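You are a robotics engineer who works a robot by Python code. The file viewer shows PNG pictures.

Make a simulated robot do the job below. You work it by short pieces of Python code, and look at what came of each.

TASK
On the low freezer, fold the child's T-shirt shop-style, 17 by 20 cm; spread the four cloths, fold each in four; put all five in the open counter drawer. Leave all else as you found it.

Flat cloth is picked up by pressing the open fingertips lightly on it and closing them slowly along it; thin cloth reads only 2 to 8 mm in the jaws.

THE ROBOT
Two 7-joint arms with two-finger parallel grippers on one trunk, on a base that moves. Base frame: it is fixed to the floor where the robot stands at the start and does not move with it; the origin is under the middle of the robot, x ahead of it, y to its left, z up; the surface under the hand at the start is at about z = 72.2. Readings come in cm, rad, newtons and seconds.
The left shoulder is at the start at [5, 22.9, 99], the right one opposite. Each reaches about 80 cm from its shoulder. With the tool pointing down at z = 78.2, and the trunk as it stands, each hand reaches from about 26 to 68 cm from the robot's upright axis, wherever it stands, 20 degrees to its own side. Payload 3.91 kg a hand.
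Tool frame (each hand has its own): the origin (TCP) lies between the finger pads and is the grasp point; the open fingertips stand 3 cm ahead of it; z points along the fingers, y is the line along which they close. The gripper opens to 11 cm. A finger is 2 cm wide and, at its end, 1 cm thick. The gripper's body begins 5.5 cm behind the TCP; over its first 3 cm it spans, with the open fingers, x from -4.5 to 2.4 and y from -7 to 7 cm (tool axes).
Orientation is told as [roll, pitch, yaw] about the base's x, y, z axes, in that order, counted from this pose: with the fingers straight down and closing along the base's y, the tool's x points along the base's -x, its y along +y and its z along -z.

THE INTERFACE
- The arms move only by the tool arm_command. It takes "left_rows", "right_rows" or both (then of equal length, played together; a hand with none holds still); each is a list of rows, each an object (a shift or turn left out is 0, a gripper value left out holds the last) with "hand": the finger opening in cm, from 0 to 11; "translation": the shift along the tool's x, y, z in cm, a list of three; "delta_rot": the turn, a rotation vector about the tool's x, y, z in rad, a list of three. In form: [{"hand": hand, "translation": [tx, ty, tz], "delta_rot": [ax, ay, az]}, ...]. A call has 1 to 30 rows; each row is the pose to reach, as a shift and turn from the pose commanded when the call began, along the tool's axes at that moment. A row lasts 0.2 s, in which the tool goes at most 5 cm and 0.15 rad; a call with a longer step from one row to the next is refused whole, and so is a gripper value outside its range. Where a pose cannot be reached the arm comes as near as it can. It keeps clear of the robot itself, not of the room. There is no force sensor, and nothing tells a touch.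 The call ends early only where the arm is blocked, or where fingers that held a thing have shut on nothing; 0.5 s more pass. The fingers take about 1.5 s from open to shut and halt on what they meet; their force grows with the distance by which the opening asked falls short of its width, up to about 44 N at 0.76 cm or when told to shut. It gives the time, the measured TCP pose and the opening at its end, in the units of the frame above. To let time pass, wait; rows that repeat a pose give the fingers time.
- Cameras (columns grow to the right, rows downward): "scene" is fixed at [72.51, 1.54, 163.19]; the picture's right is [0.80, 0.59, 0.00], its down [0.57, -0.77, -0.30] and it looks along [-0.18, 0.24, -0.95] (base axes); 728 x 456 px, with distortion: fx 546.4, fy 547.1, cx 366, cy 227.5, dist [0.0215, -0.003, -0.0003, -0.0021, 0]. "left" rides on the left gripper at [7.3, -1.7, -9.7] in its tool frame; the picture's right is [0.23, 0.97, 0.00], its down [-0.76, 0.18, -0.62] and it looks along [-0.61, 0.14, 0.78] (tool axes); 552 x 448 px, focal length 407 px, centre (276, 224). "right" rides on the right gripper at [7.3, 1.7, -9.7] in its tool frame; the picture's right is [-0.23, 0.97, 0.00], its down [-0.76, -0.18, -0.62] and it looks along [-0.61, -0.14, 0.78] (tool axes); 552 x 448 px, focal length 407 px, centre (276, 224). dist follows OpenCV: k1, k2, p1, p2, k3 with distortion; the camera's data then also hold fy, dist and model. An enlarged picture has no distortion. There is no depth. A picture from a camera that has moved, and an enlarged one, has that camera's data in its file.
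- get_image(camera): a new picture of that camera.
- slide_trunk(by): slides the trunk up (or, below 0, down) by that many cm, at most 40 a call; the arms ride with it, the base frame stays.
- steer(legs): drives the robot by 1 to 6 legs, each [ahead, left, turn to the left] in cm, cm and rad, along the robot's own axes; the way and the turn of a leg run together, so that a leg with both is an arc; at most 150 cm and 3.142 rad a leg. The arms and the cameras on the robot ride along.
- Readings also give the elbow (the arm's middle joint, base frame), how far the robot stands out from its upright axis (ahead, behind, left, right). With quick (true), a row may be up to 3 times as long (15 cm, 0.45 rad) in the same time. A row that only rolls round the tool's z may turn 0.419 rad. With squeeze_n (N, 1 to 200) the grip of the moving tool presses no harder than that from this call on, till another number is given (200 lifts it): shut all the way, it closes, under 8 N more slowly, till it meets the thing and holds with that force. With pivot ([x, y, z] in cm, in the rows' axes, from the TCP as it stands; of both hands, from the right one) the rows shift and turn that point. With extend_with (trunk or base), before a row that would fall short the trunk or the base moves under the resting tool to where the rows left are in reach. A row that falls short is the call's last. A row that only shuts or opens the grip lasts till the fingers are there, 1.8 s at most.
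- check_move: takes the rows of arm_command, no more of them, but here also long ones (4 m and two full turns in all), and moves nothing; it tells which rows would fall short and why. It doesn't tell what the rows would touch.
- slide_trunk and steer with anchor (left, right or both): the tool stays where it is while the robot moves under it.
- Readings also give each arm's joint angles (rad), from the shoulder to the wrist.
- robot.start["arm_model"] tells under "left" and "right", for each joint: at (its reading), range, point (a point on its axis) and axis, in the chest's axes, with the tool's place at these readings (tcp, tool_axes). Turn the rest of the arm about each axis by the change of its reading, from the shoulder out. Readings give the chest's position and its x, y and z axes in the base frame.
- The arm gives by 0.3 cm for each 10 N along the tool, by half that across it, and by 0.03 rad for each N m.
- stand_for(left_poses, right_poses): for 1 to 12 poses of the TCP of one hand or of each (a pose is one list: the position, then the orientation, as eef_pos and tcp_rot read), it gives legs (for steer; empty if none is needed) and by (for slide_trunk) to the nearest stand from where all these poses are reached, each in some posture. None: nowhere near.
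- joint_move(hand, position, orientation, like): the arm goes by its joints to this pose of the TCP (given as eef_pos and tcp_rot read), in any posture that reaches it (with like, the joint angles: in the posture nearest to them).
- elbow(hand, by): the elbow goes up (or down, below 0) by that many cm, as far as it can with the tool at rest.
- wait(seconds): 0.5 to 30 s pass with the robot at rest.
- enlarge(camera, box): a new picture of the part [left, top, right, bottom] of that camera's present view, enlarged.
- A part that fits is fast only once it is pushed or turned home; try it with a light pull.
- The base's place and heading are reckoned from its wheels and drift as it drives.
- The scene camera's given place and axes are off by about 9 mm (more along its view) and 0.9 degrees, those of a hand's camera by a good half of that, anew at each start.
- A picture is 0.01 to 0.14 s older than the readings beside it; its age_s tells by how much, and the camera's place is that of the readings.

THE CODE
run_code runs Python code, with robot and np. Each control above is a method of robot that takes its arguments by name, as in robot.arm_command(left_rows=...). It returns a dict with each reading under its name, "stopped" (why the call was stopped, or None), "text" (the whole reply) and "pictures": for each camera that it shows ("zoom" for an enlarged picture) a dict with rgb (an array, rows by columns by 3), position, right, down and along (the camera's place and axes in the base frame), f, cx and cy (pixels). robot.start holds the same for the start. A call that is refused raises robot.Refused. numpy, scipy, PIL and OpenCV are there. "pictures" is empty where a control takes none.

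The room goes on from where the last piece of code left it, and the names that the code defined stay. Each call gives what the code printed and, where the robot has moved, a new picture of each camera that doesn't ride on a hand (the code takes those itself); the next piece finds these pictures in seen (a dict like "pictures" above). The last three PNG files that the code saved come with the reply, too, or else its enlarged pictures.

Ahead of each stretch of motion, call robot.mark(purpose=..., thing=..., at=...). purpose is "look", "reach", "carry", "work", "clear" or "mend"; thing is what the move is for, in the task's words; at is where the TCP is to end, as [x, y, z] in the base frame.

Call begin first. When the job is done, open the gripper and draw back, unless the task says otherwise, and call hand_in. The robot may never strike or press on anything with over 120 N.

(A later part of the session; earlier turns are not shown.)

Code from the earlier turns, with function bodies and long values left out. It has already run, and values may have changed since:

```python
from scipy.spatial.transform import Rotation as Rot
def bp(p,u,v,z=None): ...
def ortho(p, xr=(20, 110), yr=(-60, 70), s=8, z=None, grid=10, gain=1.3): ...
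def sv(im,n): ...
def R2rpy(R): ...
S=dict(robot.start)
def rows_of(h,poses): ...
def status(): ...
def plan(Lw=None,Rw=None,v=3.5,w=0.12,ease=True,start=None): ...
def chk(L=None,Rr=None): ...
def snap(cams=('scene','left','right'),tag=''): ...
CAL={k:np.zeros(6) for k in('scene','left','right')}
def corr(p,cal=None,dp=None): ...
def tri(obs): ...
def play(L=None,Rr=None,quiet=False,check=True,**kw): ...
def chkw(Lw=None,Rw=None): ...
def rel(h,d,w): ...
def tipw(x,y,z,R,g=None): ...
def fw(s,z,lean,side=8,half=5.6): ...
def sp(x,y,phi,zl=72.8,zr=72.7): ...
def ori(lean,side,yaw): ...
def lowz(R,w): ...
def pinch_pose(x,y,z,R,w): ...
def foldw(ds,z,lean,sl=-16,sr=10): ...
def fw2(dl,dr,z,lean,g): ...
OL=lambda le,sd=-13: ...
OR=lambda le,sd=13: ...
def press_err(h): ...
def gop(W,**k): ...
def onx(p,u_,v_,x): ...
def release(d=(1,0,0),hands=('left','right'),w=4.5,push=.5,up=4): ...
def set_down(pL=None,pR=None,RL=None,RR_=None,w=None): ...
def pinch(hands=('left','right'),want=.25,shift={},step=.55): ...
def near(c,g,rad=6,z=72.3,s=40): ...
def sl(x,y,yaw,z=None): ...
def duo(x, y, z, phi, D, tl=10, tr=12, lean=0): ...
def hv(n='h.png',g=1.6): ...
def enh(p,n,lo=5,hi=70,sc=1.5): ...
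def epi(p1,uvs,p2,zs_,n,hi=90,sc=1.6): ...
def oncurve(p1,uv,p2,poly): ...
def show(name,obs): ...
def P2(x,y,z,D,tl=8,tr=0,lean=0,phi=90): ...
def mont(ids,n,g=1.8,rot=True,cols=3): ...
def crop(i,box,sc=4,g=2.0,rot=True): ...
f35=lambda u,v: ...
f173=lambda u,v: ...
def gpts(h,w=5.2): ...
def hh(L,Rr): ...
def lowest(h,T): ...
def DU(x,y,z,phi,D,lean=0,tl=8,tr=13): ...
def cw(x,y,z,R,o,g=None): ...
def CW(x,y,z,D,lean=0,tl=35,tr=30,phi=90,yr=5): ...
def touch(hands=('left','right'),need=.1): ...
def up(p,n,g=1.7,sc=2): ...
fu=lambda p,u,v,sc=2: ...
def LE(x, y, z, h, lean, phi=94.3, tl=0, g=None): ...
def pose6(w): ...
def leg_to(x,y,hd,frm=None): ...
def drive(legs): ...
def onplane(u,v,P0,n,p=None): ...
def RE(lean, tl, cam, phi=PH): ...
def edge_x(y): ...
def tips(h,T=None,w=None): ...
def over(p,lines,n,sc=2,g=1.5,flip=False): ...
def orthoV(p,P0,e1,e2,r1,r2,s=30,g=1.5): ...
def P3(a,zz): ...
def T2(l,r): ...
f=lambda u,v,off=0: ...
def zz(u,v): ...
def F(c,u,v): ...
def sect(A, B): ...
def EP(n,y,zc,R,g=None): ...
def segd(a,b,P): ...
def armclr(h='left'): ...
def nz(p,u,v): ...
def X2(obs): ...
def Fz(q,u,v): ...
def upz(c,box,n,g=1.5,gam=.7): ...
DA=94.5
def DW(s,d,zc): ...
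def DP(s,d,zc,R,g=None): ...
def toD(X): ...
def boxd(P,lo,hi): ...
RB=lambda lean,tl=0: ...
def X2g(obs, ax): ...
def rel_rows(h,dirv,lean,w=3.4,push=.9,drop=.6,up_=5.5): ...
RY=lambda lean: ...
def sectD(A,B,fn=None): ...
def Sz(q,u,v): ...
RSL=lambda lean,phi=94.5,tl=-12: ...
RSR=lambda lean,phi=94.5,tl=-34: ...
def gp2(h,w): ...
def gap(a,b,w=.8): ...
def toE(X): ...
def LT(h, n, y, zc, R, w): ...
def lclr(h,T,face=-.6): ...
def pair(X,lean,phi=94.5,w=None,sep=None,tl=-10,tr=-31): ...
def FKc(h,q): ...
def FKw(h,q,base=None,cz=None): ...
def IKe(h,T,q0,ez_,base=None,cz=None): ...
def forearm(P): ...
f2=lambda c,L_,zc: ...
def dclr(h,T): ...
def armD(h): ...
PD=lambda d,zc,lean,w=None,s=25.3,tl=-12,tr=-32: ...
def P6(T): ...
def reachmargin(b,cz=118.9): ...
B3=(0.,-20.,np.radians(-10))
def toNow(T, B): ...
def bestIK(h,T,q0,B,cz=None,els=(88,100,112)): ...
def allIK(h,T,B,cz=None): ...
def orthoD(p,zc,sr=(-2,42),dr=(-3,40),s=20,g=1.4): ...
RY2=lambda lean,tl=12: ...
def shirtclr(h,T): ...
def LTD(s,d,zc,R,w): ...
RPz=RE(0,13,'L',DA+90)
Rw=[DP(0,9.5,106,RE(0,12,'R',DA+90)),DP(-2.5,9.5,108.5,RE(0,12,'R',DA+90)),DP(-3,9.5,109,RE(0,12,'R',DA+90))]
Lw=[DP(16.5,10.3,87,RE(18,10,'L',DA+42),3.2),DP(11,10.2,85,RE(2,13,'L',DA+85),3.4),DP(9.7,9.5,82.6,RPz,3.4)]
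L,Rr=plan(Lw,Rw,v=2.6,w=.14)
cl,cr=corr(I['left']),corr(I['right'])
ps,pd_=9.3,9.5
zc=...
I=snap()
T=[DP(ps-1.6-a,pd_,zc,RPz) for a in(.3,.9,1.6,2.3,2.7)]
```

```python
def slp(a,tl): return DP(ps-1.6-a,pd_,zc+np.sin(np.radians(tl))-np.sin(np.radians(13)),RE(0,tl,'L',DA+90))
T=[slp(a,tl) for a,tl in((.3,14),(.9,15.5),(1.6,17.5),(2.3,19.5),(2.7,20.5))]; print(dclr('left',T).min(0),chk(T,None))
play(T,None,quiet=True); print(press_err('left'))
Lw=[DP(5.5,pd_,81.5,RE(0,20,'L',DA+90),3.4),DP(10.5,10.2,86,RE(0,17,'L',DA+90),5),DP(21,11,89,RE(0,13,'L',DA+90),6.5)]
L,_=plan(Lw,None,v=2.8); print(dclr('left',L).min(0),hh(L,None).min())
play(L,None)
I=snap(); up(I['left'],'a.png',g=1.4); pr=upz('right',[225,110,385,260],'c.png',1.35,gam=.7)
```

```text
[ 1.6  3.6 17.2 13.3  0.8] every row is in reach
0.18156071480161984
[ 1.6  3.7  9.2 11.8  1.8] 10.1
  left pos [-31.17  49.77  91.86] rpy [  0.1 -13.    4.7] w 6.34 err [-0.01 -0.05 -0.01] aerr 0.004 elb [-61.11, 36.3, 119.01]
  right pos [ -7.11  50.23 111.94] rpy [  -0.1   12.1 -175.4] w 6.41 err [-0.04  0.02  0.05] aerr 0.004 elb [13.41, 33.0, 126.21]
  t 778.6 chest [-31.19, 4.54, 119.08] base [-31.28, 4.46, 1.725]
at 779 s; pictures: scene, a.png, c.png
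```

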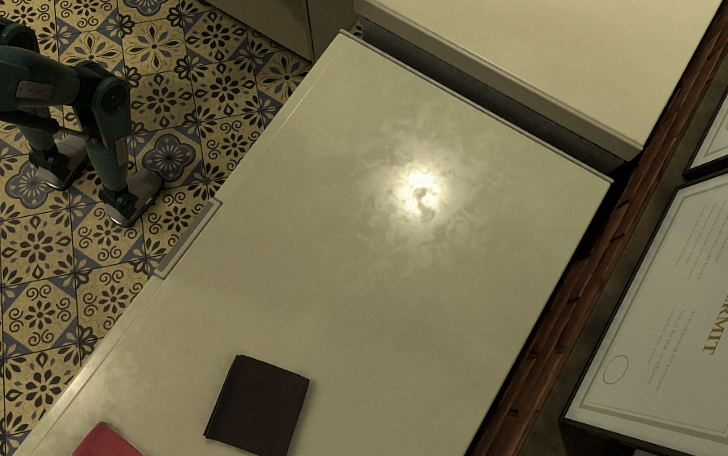

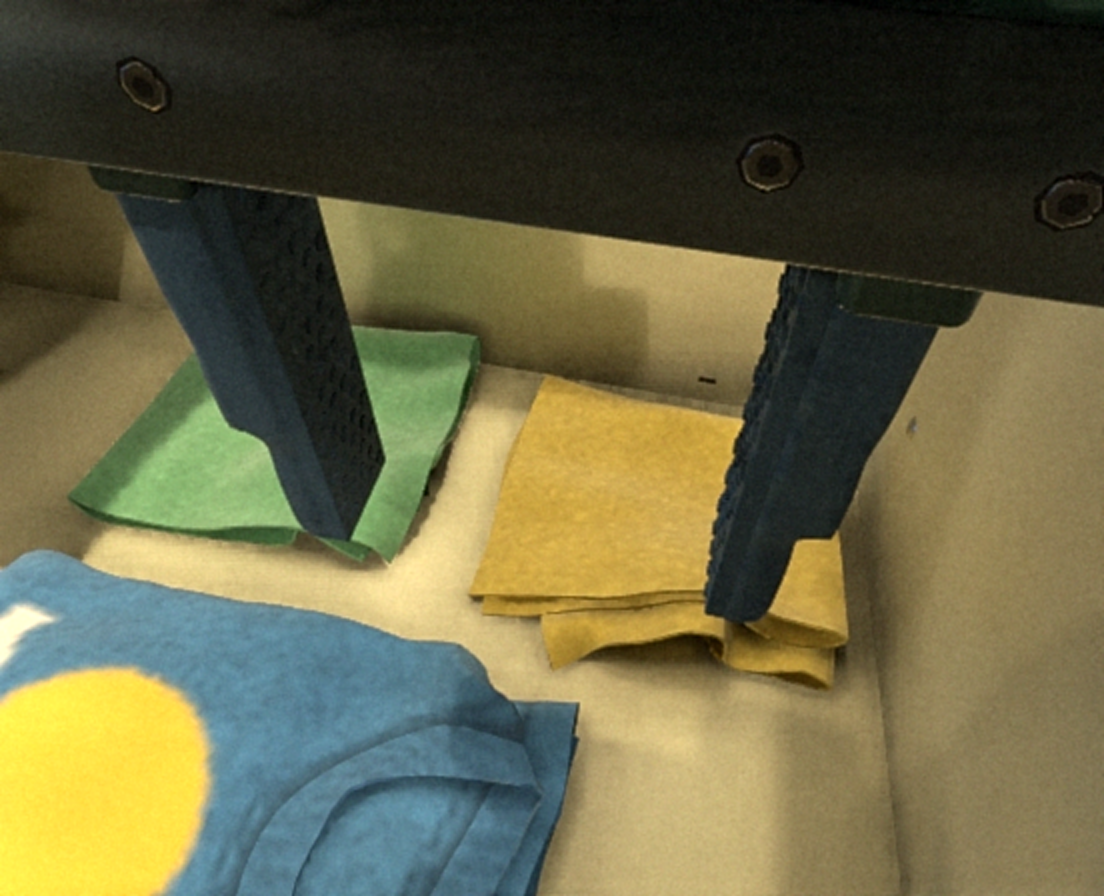

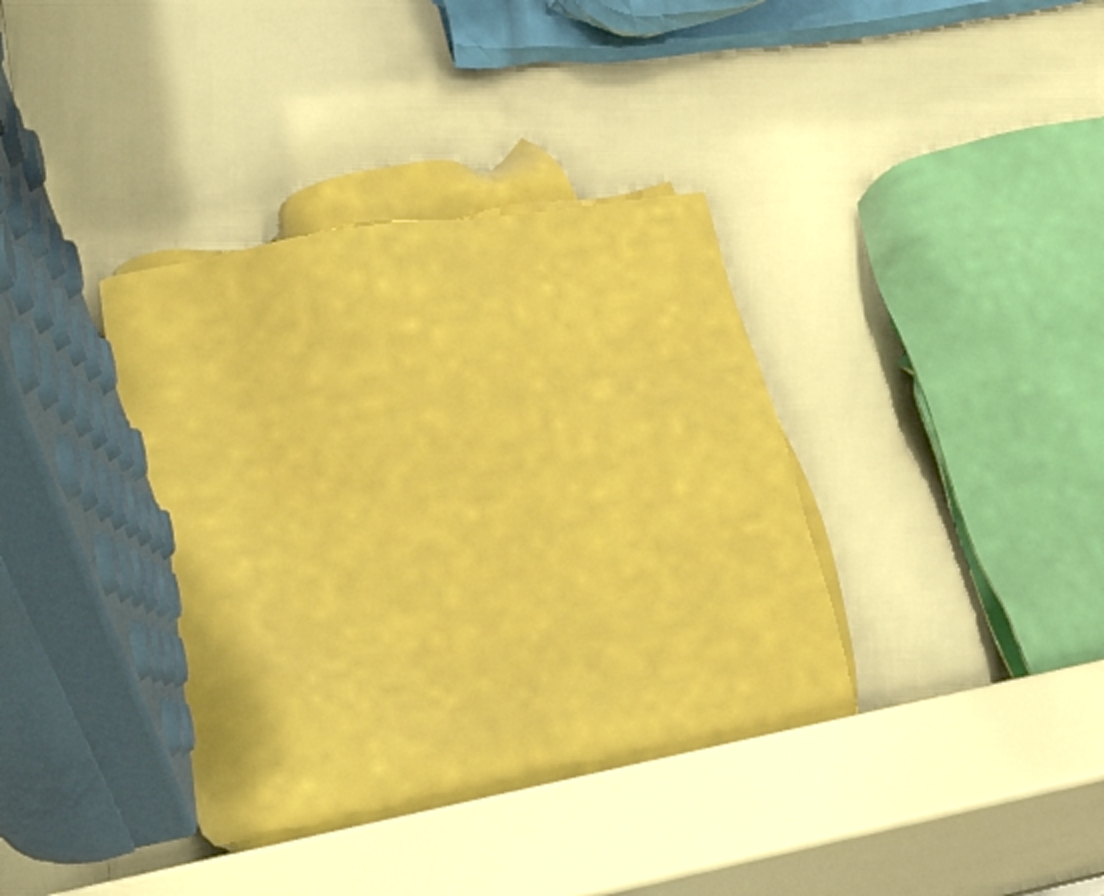

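```python
pl=upz('left',[110,75,330,200],'a.png',1.5,gam=.55); pl2=upz('left',[290,140,530,290],'b.png',1.5,gam=.55)
cl,cr=corr(I['left']),corr(I['right']); qr_=corr(pr)
for k,a,b in(('L1 corner',(470,596),(706,194)),('L2 corner',(483,612),(671,183)),('L3 corner',(553,667),(522,139)),('top loop',(847,640),(101,280)),('bottom loop',(830,686),(115,270)),('L3 arch',(690,634),(400,163))):
    X,e=tri([F(cl,*a),Fz(qr_,*b)]); print(k,np.round(toD(X),2),e)
print('spine',f2(cl,((545,377),(640,402),(740,418)),79.3))
```

```text
L1 corner [14.42 14.49 78.65] [0.09, 0.09]
L2 corner [14.87 13.89 78.54] [0.06, 0.06]
L3 corner [16.43 11.14 78.63] [0.01, 0.01]
top loop [14.21  2.62 80.03] [0.01, 0.01]
bottom loop [15.02  2.79 78.75] [0.04, 0.04]
L3 arch [15.47  7.94 80.37] [0.65, 0.65]
spine [[2.16, 14.79], [2.82, 10.46], [2.75, 6.22]]
at 779 s; pictures: a.png, b.png
```

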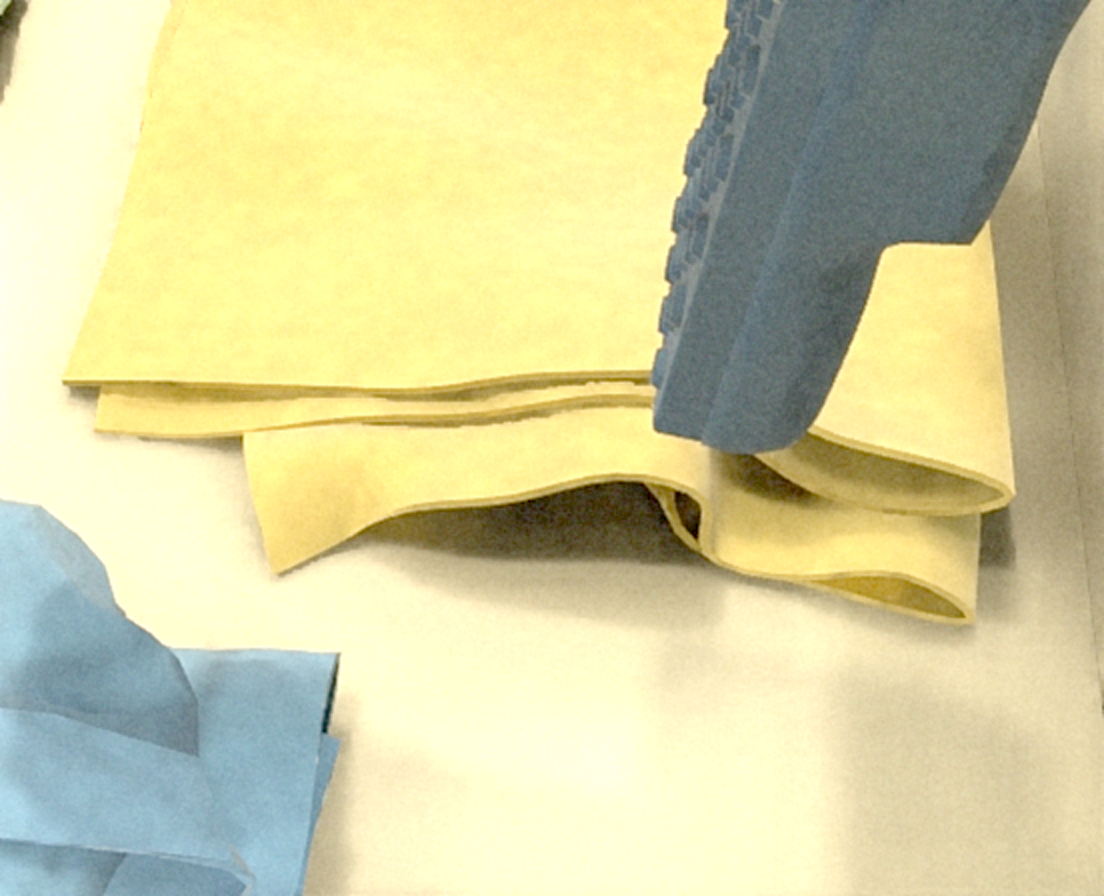

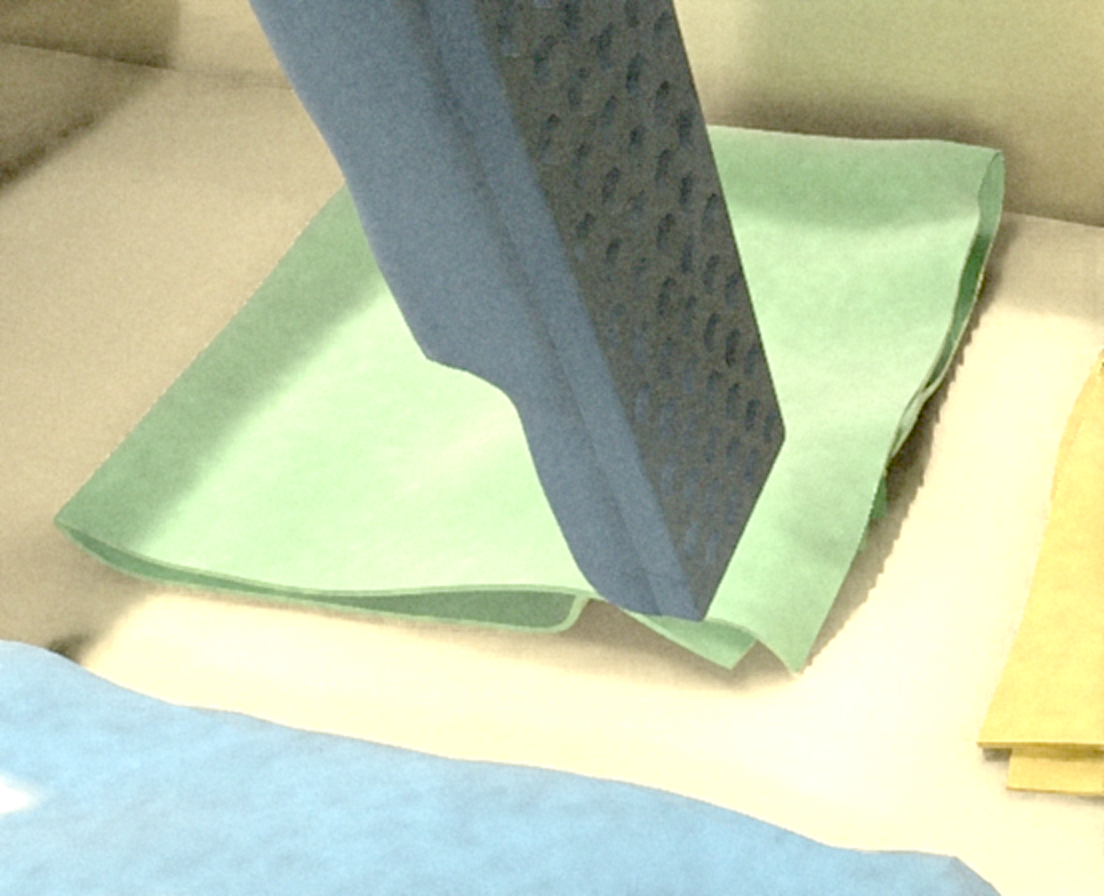

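```python
robot.mark(purpose='reach',thing='folded brown and striped cloths',at=[60,-9,75.6])
cL=toNow(tipw(50,-17,100,RE(0,0,'L',95),6.5),B3); cR=toNow(tipw(43,-43,103,RE(0,0,'R',85),6.5),B3)
Lw=[DP(28,11.5,96,RE(0,7,'L',DA+100),6.5),cL]; Rw=[DP(4,10,106.5,RE(0,7,'R',DA+95),6.5),cR]
L,Rr=plan(Lw,Rw,v=3.6,w=.13); print(len(L),hh(L,Rr).min(),dclr('left',L).min(0))
play(L,Rr,quiet=True)
r=drive([leg_to(B3[0],B3[1],np.degrees(B3[2]))])
I=snap(); up(I['left'],'a.png',g=1.4); up(I['right'],'b.png',g=1.2)
```

```text
8 15.0 [ 4.9 20.6  8.3 12.  12.2]
None cut short: leg 1
  left pos [ 50.09 -17.67 102.9 ] rpy [ -0.1   0.1 -85.7] w 6.34 err [0. 0. 0.] aerr 0.000 elb [38.19, 9.38, 127.1]
  right pos [ 42.82 -43.52 105.96] rpy [ 0.   0.2 84. ] w 6.41 err [0. 0. 0.] aerr 0.000 elb [22.19, -65.39, 124.9]
  t 785.6 chest [0.16, -20.13, 119.03] base [0.22, -20.41, -0.19]
at 786 s; pictures: scene, a.png, b.png
```

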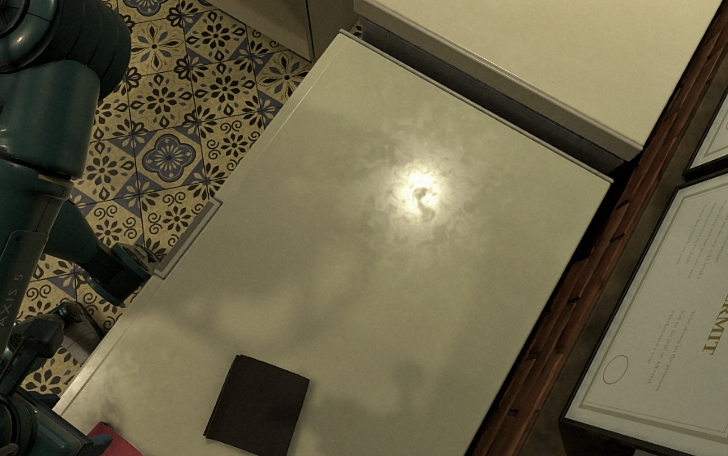

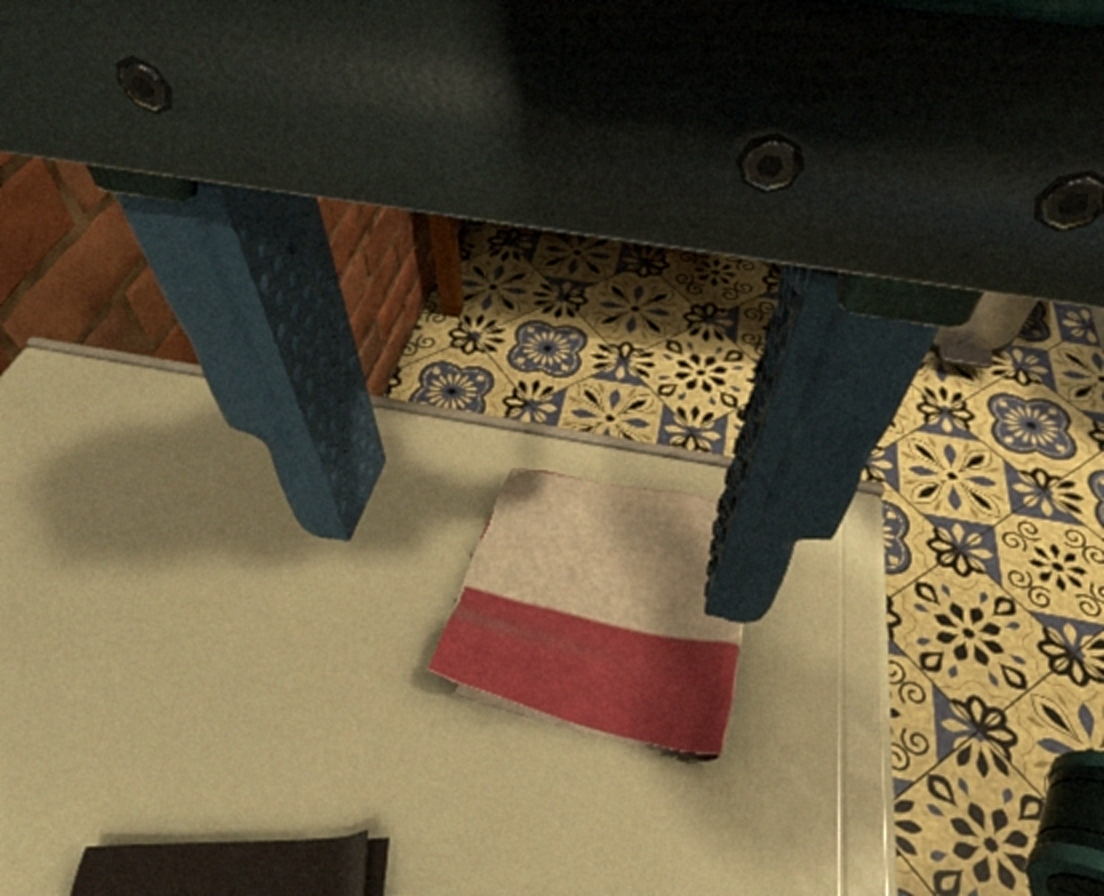

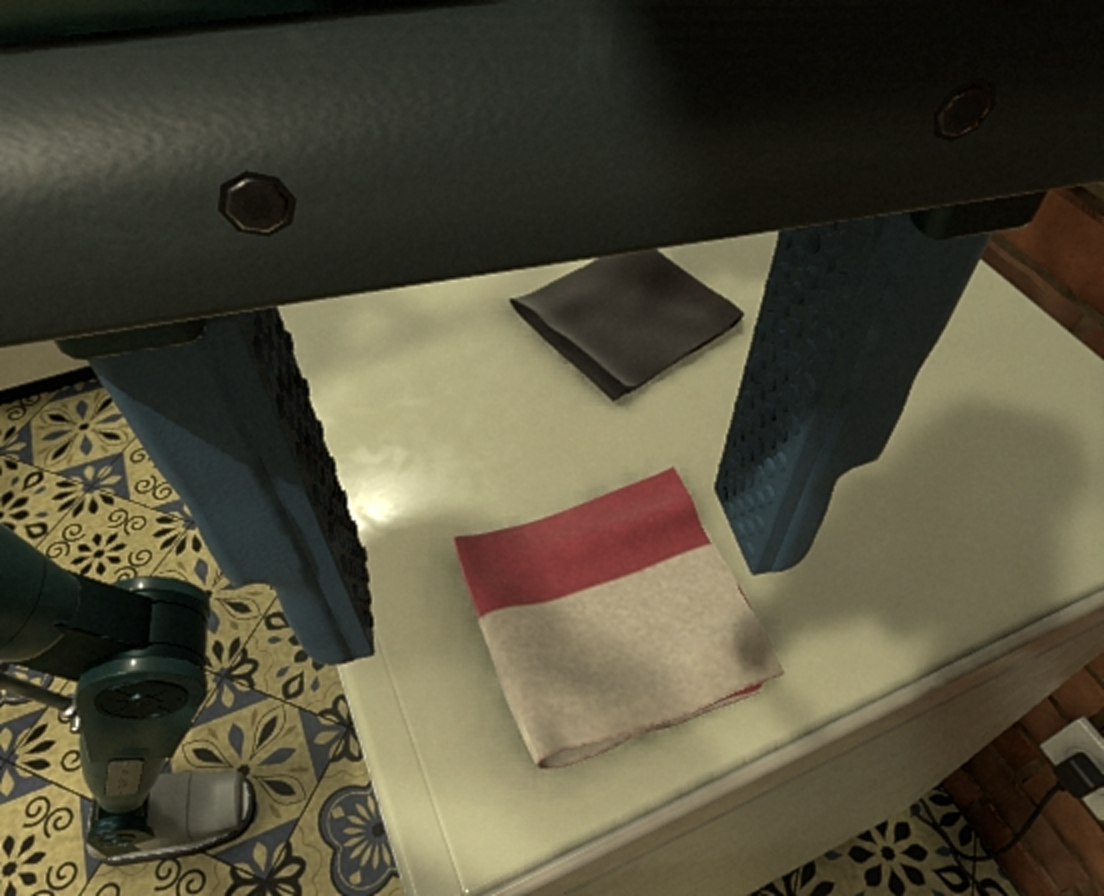

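```python
status()
```

```text
  left pos [ 50.09 -17.67 102.9 ] rpy [ -0.1   0.1 -85.7] w 6.34 err [0. 0. 0.] aerr 0.000 elb [38.19, 9.38, 127.1]
  right pos [ 42.82 -43.52 105.96] rpy [ 0.   0.2 84. ] w 6.41 err [0. 0. 0.] aerr 0.000 elb [22.19, -65.39, 124.9]
  t 785.6 chest [0.16, -20.13, 119.03] base [0.22, -20.41, -0.19]
at 786 s; pictures: none, as the robot has not moved
```

```python
a=ortho(corr(I['left']),(25,80),(-50,10),10,72.4,5,1.5); b=ortho(corr(I['right']),(25,80),(-50,10),10,72.4,5,1.5); c=ortho(corr(I['scene']),(25,80),(-50,10),10,72.4,5,1.3)
sv(np.hstack([a,b,c]),'o3.png'); up(I['left'],'l.png'); up(I['right'],'r.png')
print(CAL)
```

```text
{'scene': array([ 0.33273525,  0.20763714,  0.53158298, -0.00984012,  0.00649358, -0.01346712]), 'left': array([-0.31887256, -0.42162481, -0.3067123 ,  0.00573099,  0.00300768,  0.00239211]), 'right': array([ 0.157821  , -0.09529064,  0.33245541, -0.00381348, -0.00136991, -0.00048022])}
at 786 s; pictures: o3.png, l.png, r.png
```

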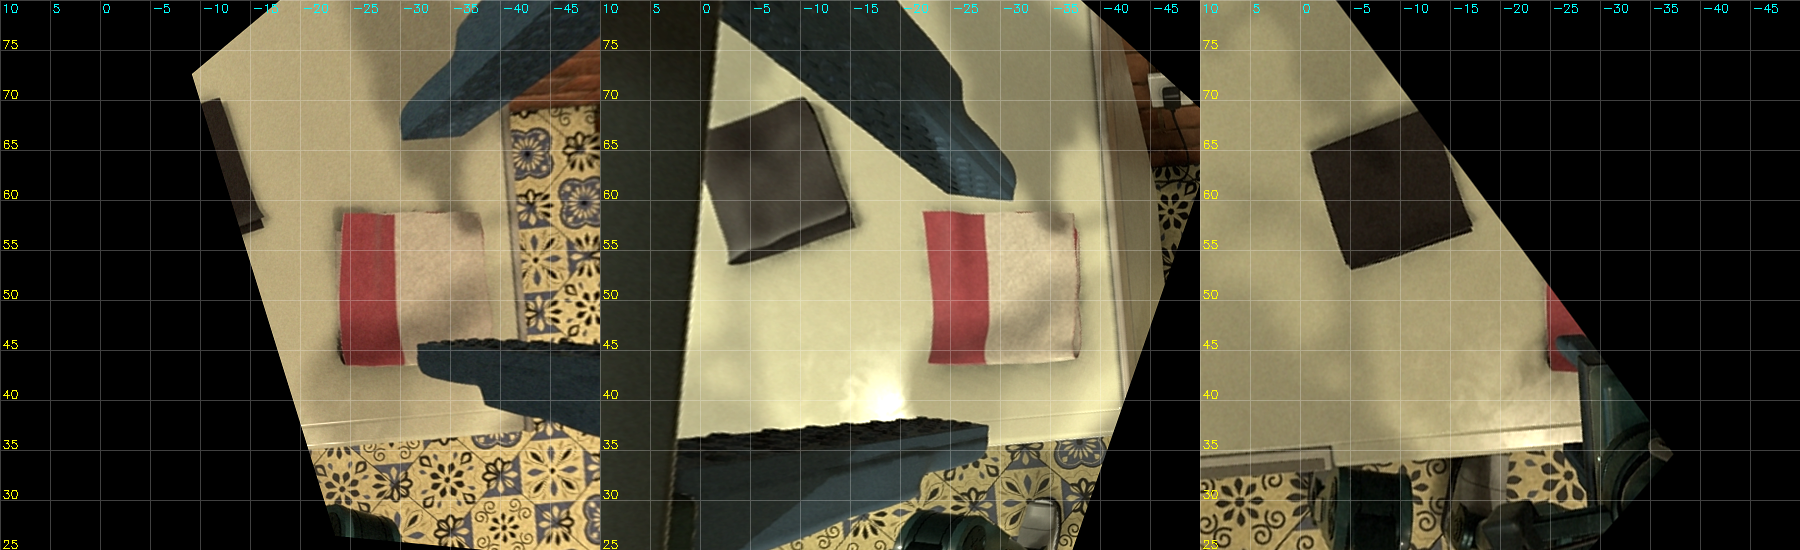

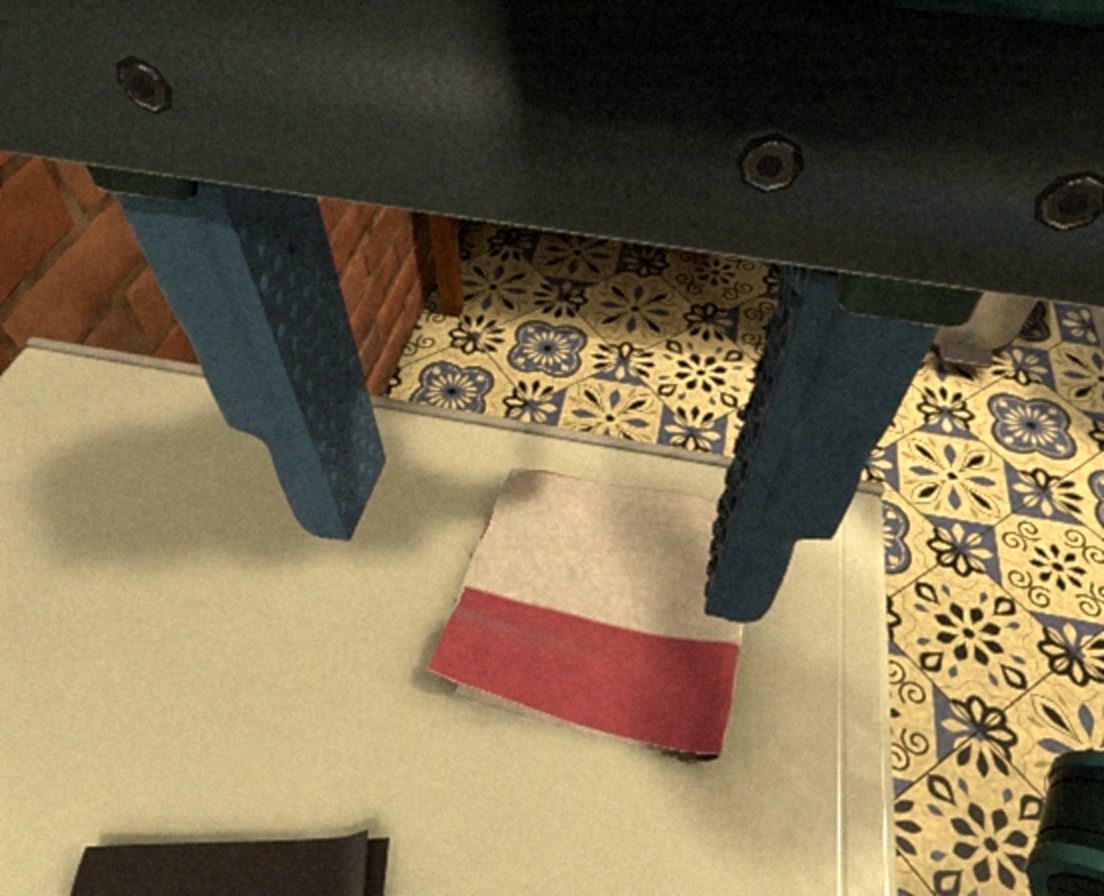

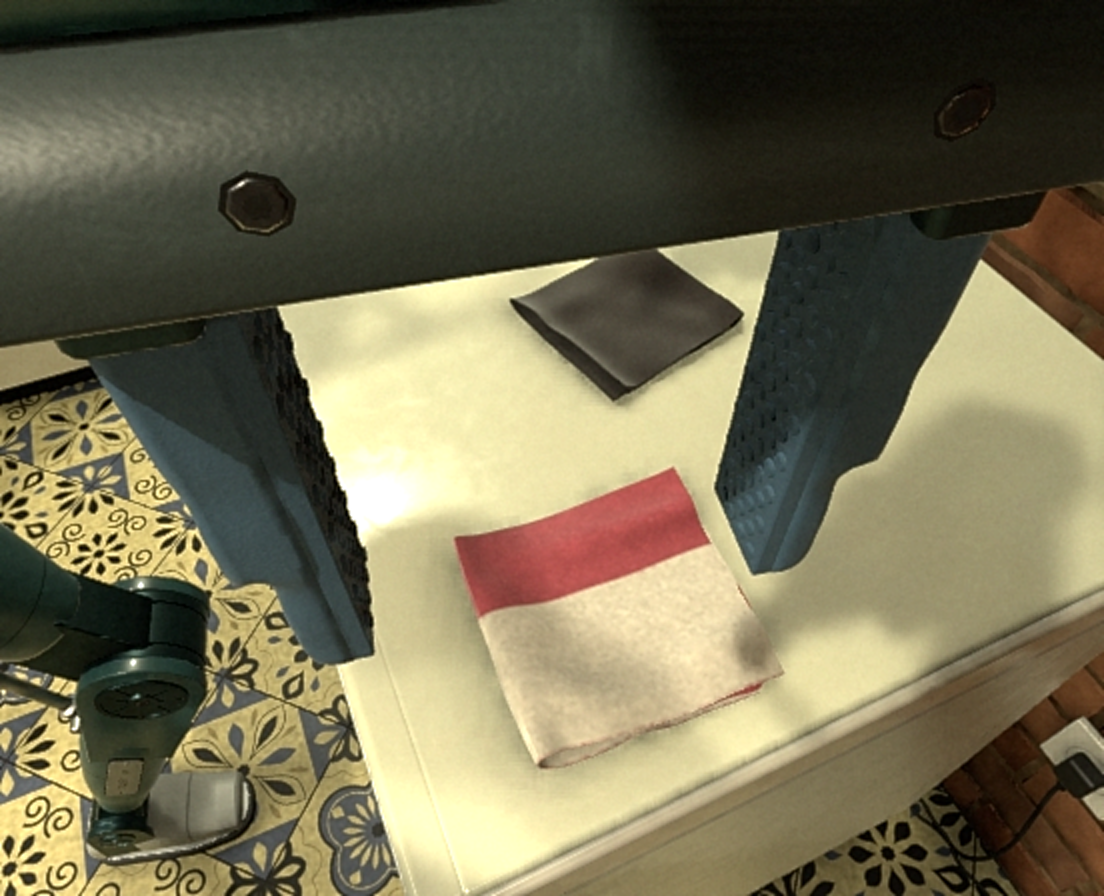

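```python
cl,cr,cs=corr(I['left']),corr(I['right']),corr(I['scene'])
pairs={'br near-right bottom':((388,839),(617,400)),'br near-right top':((366,831),(633,388)),'br far right':((87,847),(743,314)),
'st far-left':((429,669),(676,469)),'st near-left':((721,754),(456,537)),'st far right':((514,470),(783,674)),'st stripe far':((465,588),(704,548))}
for k,(a,b) in pairs.items():
    X,e=tri([F(cl,*a),F(cr,*b)]); print(k,np.round(X,2),e)
# lid edge
print('edge L',[np.round(bp(*F(cl,u,v),72.1),2) for u,v in((882,520),(886,700),(889,880))])
print('edge R',[np.round(bp(*F(cr,u,v),72.1),2) for u,v in((351,685),(380,785),(410,885))])
print('rim R',[np.round(bp(*F(cr,u,v),72.1),2) for u,v in((470,893),(700,777),(1000,625))])
print('br R',[np.round(bp(*F(cr,u,v),zc),2) for u,v,zc in((511,300,72.3),(617,400,72.3),(743,314,72.8),(633,388,73))])
print('st R',[np.round(bp(*F(cr,u,v),zc),2) for u,v,zc in((540,767,72.5),(757,692,72.3),(783,674,73))])
upz('left',(170,30,380,240),'zl.png'); upz('right',(140,40,350,230),'zr.png')
sv(ortho(cs,(28,75),(-35,10),20,72.3,5,1.6),'os.png')
```

```text
br near-right bottom [ 57.14 -16.23  73.2 ] [0.09, 0.09]
br near-right top [ 58.17 -16.16  73.92] [0.23, 0.23]
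br far right [ 69.2  -11.9   73.96] [0.07, 0.07]
st far-left [ 58.09 -23.75  74.28] [0.03, 0.03]
st near-left [ 43.64 -23.98  74.13] [0.05, 0.05]
st far right [ 58.4  -37.54  72.79] [0.0, 0.0]
st stripe far [ 58.03 -28.96  73.04] [0.27, 0.27]
edge L [array([ 36.69, -40.93,  72.1 ]), array([ 35.87, -29.85,  72.1 ]), array([ 35.29, -21.46,  72.1 ])]
edge R [array([ 35.89, -30.07,  72.1 ]), array([ 36.31, -35.82,  72.1 ]), array([ 36.71, -40.8 ,  72.1 ])]
rim R [array([ 39.31, -42.06,  72.1 ]), array([ 51.91, -40.83,  72.1 ]), array([ 72.06, -38.83,  72.1 ])]
br R [array([53.68, -2.93, 72.3 ]), array([ 57.6, -15.5,  72.3]), array([ 69.91, -10.85,  72.8 ]), array([ 58.82, -15.39,  73.  ])]
st R [array([ 44.27, -37.78,  72.5 ]), array([ 56.76, -37.83,  72.3 ]), array([ 58.31, -37.6 ,  73.  ])]
at 786 s; pictures: zl.png, zr.png, os.png
```

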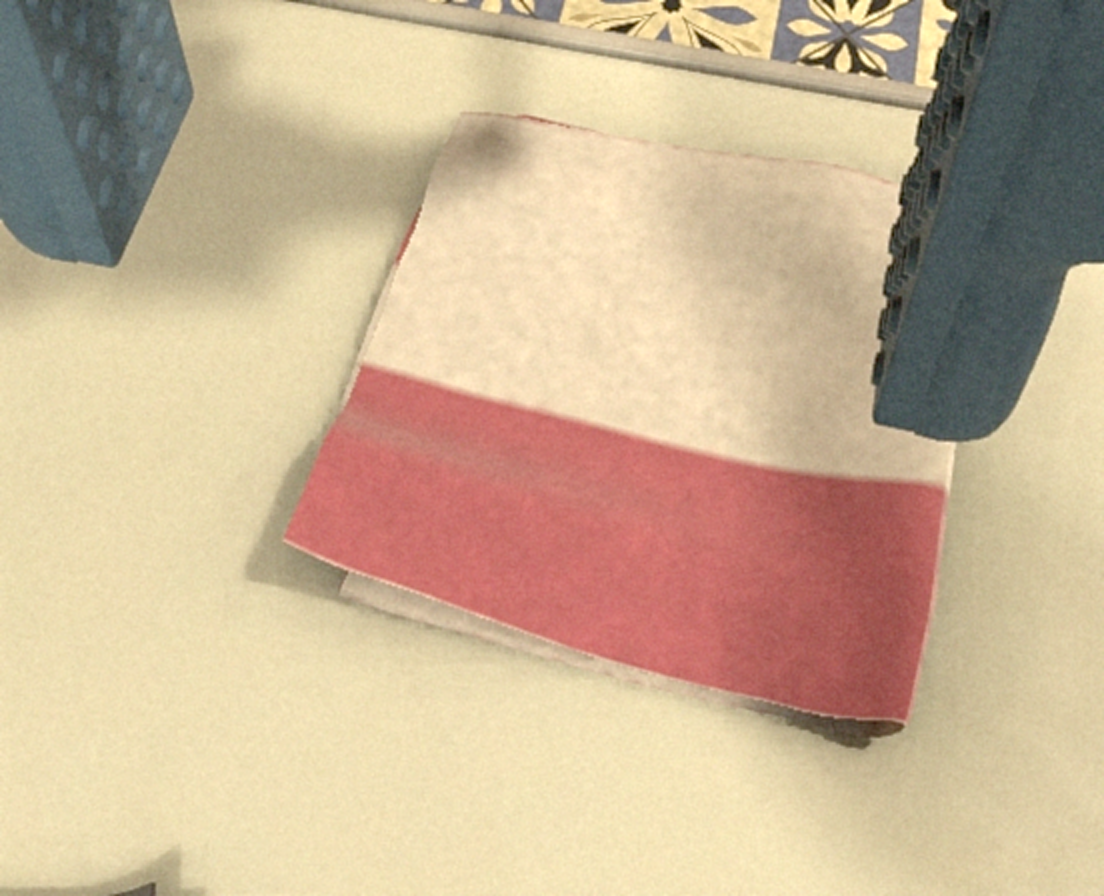

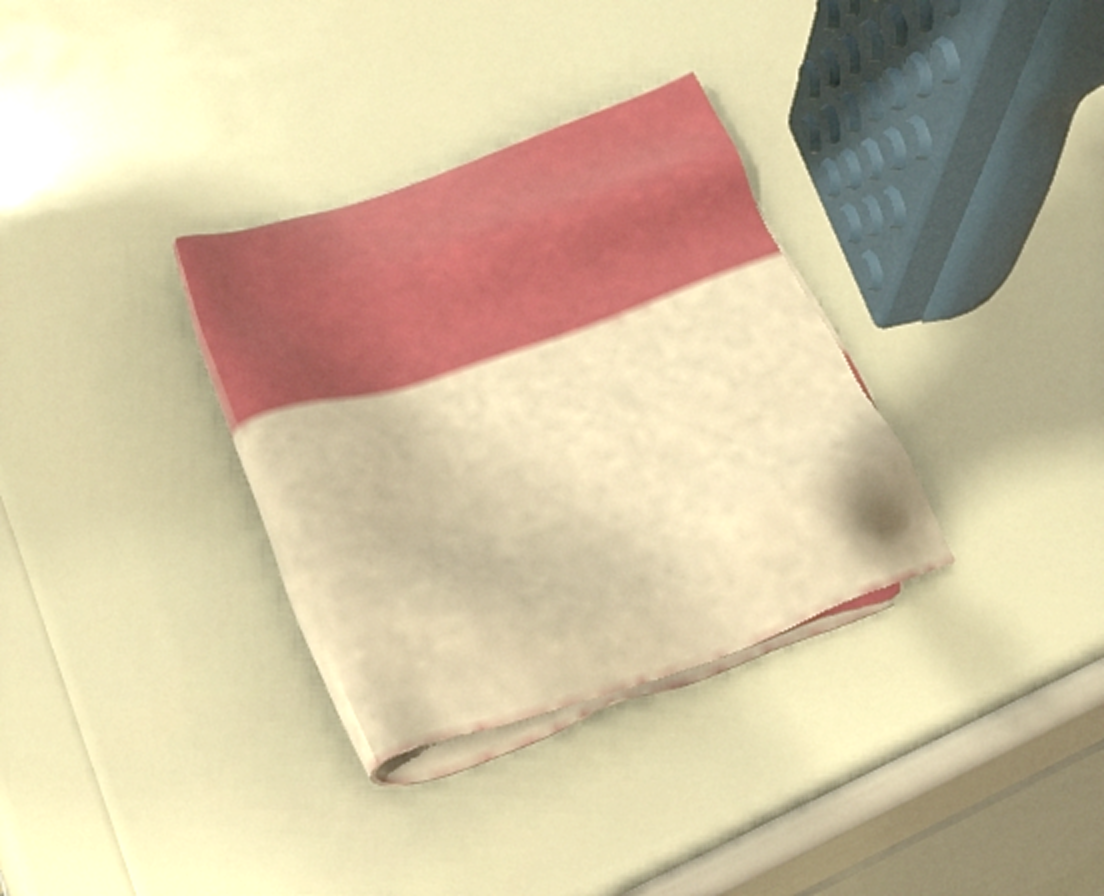

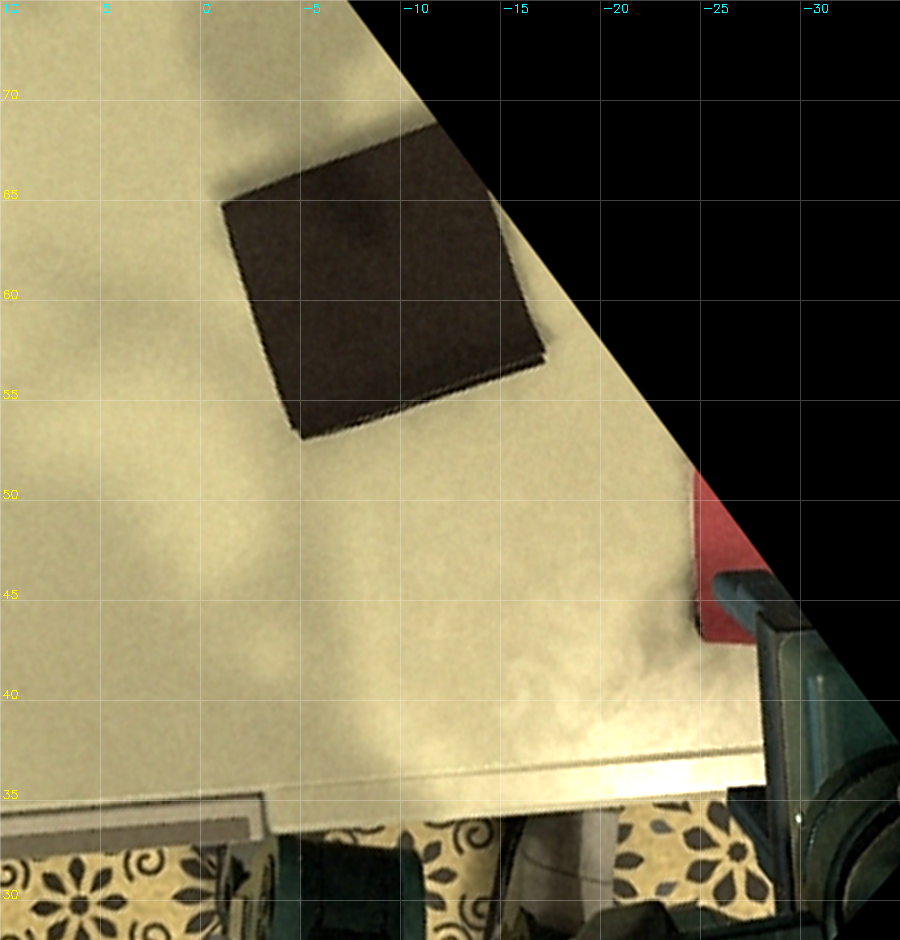

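```python
EX=0.33  # told edge offset
ex=lambda y:edge_x(y)+EX
BRp=np.array([62.1,-7.75]); STp=np.array([50.0,-30.8])
RL0=RE(0,0,'L',108); RR0=RE(0,0,'R',90.5)
print(np.degrees(R2rpy(RL0)),np.degrees(R2rpy(RR0)),np.degrees(R2rpy(RE(0,0,'L',94.5))))
Rz=lambda a:Rot.from_euler('z',a,degrees=True).as_matrix()
Lw=[tipw(59,-10,86,RL0,5.5),tipw(*BRp,77.5,RL0,5.5)]
Rw=[tipw(48.5,-33.5,87,RR0,6.5),tipw(*STp,77.5,RR0,6.5)]
L,Rr=plan(Lw,Rw,v=4.0); print(len(L),chk(L,Rr)[:300]); print(hh(L,Rr))
def slide_way(z1,z2):
    Lw=[];Rw=[]
    K=6
    Lend=np.array([ex(-10.4)+4.3,-10.4]); 
    Rpts=[(50,-29.3),(49.6,-28.4),(48.6,-28.2),(46.8,-28.3),(44.2,-28.8),(ex(-29.3)+4.6,-29.3)]
    Rang=[20,60,105,150,178,184]
    for k in range(K):
        f=(k+1)/K
        Lw.append(tipw(*(BRp+(Lend-BRp)*f),z1,RE(0,0,'L',108-13.5*min(1,f*1.3)),None))
        Rw.append(tipw(*Rpts[k],z2,Rz(Rang[k])@RR0,None))
    return Lw,Rw
Lw2,Rw2=slide_way(72.6,72.6)
print(chkw(Lw+[tipw(*BRp,72.6,RL0)]+Lw2,Rw+[tipw(*STp,72.6,RR0)]+Rw2)[:600])
print(hh(Lw2,Rw2))
```

```text
[  0.   0. -72.] [ 0.   0.  90.5] [  0.    0.  -85.5]
9 every row is in reach
[16.  15.2 14.4 13.7 13.  12.5 12.3 12.1 12. ]
right hand would fall short: row 8, 9 (row 8: joint 5, 7 at its end (1 is at the shoulder); short by 1.1 cm and 2.217 rad; another posture of the arm reaches the last pose; with extend_with the robot looks for a place from which the rows are in reach)
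[8.6 5.6 6.9 6.2 4.8 4.9]
at 786 s; pictures: scene
```

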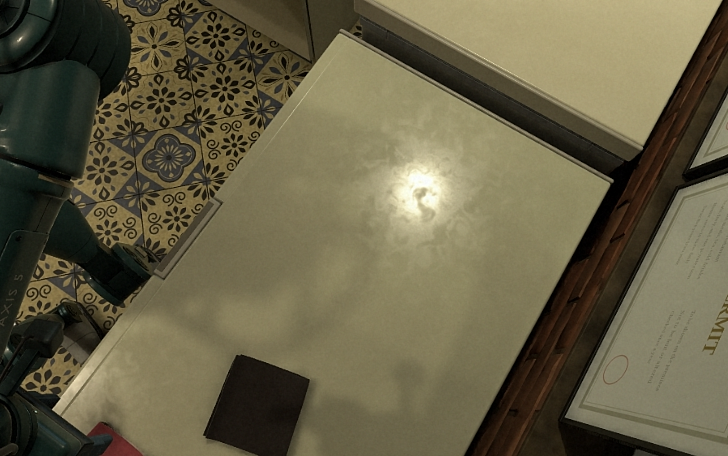

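```python
W=Rw+[tipw(*STp,72.6,RR0)]+Rw2
rows=rows_of('right',[(np.array(w[0]),w[1],None) for w in W])
for r_ in rows:
    d=np.array(r_['delta_rot']); 
    if d[2]>1.0: 
        n_=np.linalg.norm(d); r_['delta_rot']=list(d/n_*(n_-2*np.pi))
print([np.round(r_['delta_rot'],2).tolist() for r_ in rows])
print(robot.check_move(right_rows=rows)['text'][:500])
print(S['right_joints'] if 'right_joints' in S else [k for k in S])
```

```text
[[0.0, -0.0, -0.11], [0.0, -0.0, -0.11], [0.0, -0.0, -0.11], [0.0, -0.0, -0.46], [0.0, -0.0, -1.16], [0.0, -0.0, -1.95], [0.01, -0.0, -2.73], [0.01, 0.0, -3.22], [0.01, 0.0, -3.32]]
every row is in reach
['stopped', 'text', 'time', 'left_eef_pos', 'left_tcp_rot', 'left_gripper_width', 'left_joint angles', 'left_elbow', 'right_eef_pos', 'right_tcp_rot', 'right_gripper_width', 'right_joint angles', 'right_elbow', 'trunk travel left (down, up)', 'robot x, y, heading', 'stands out', 'chest position', 'chest axes', 'pictures', 'arm_model', "left joints allow a turn about the tool's z of", "right joints allow a turn about the tool's z of", 'stopped in leg 1', 'right hand out of reach, approached as far as the arm can', 'cut short']
at 786 s; pictures: scene
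```

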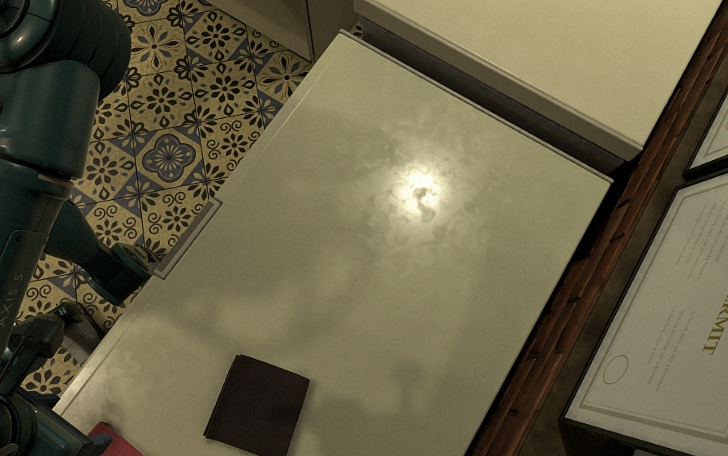

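```python
robot.mark(purpose='reach',thing='brown and striped cloths',at=[62.1,-7.75,75.6])
play(L,Rr)
I=snap()
a=ortho(corr(I['left']),(40,75),(-45,5),14,72.8,5,1.6); b=ortho(corr(I['right']),(40,75),(-45,5),14,72.8,5,1.4)
sv(np.hstack([a,b]),'o3.png'); up(I['left'],'l.png',2.2); up(I['right'],'r.png')
```

```text
left pos [62.14 -7.69 80.53] rpy [  0.1   0.2 -72.3] w 5.63 err [0.04 0.06 0.08] aerr 0.007 elb [39.28, 6.41, 113.12]
  right pos [ 49.95 -30.81  80.48] rpy [ 0.  -0.3 90.5] w 6.41 err [-0.05 -0.01  0.03] aerr 0.005 elb [30.12, -50.29, 110.88]
  t 788.5 chest [0.16, -20.18, 119.06] base [0.22, -20.43, -0.19]
at 789 s; pictures: scene, o3.png, l.png, r.png
```

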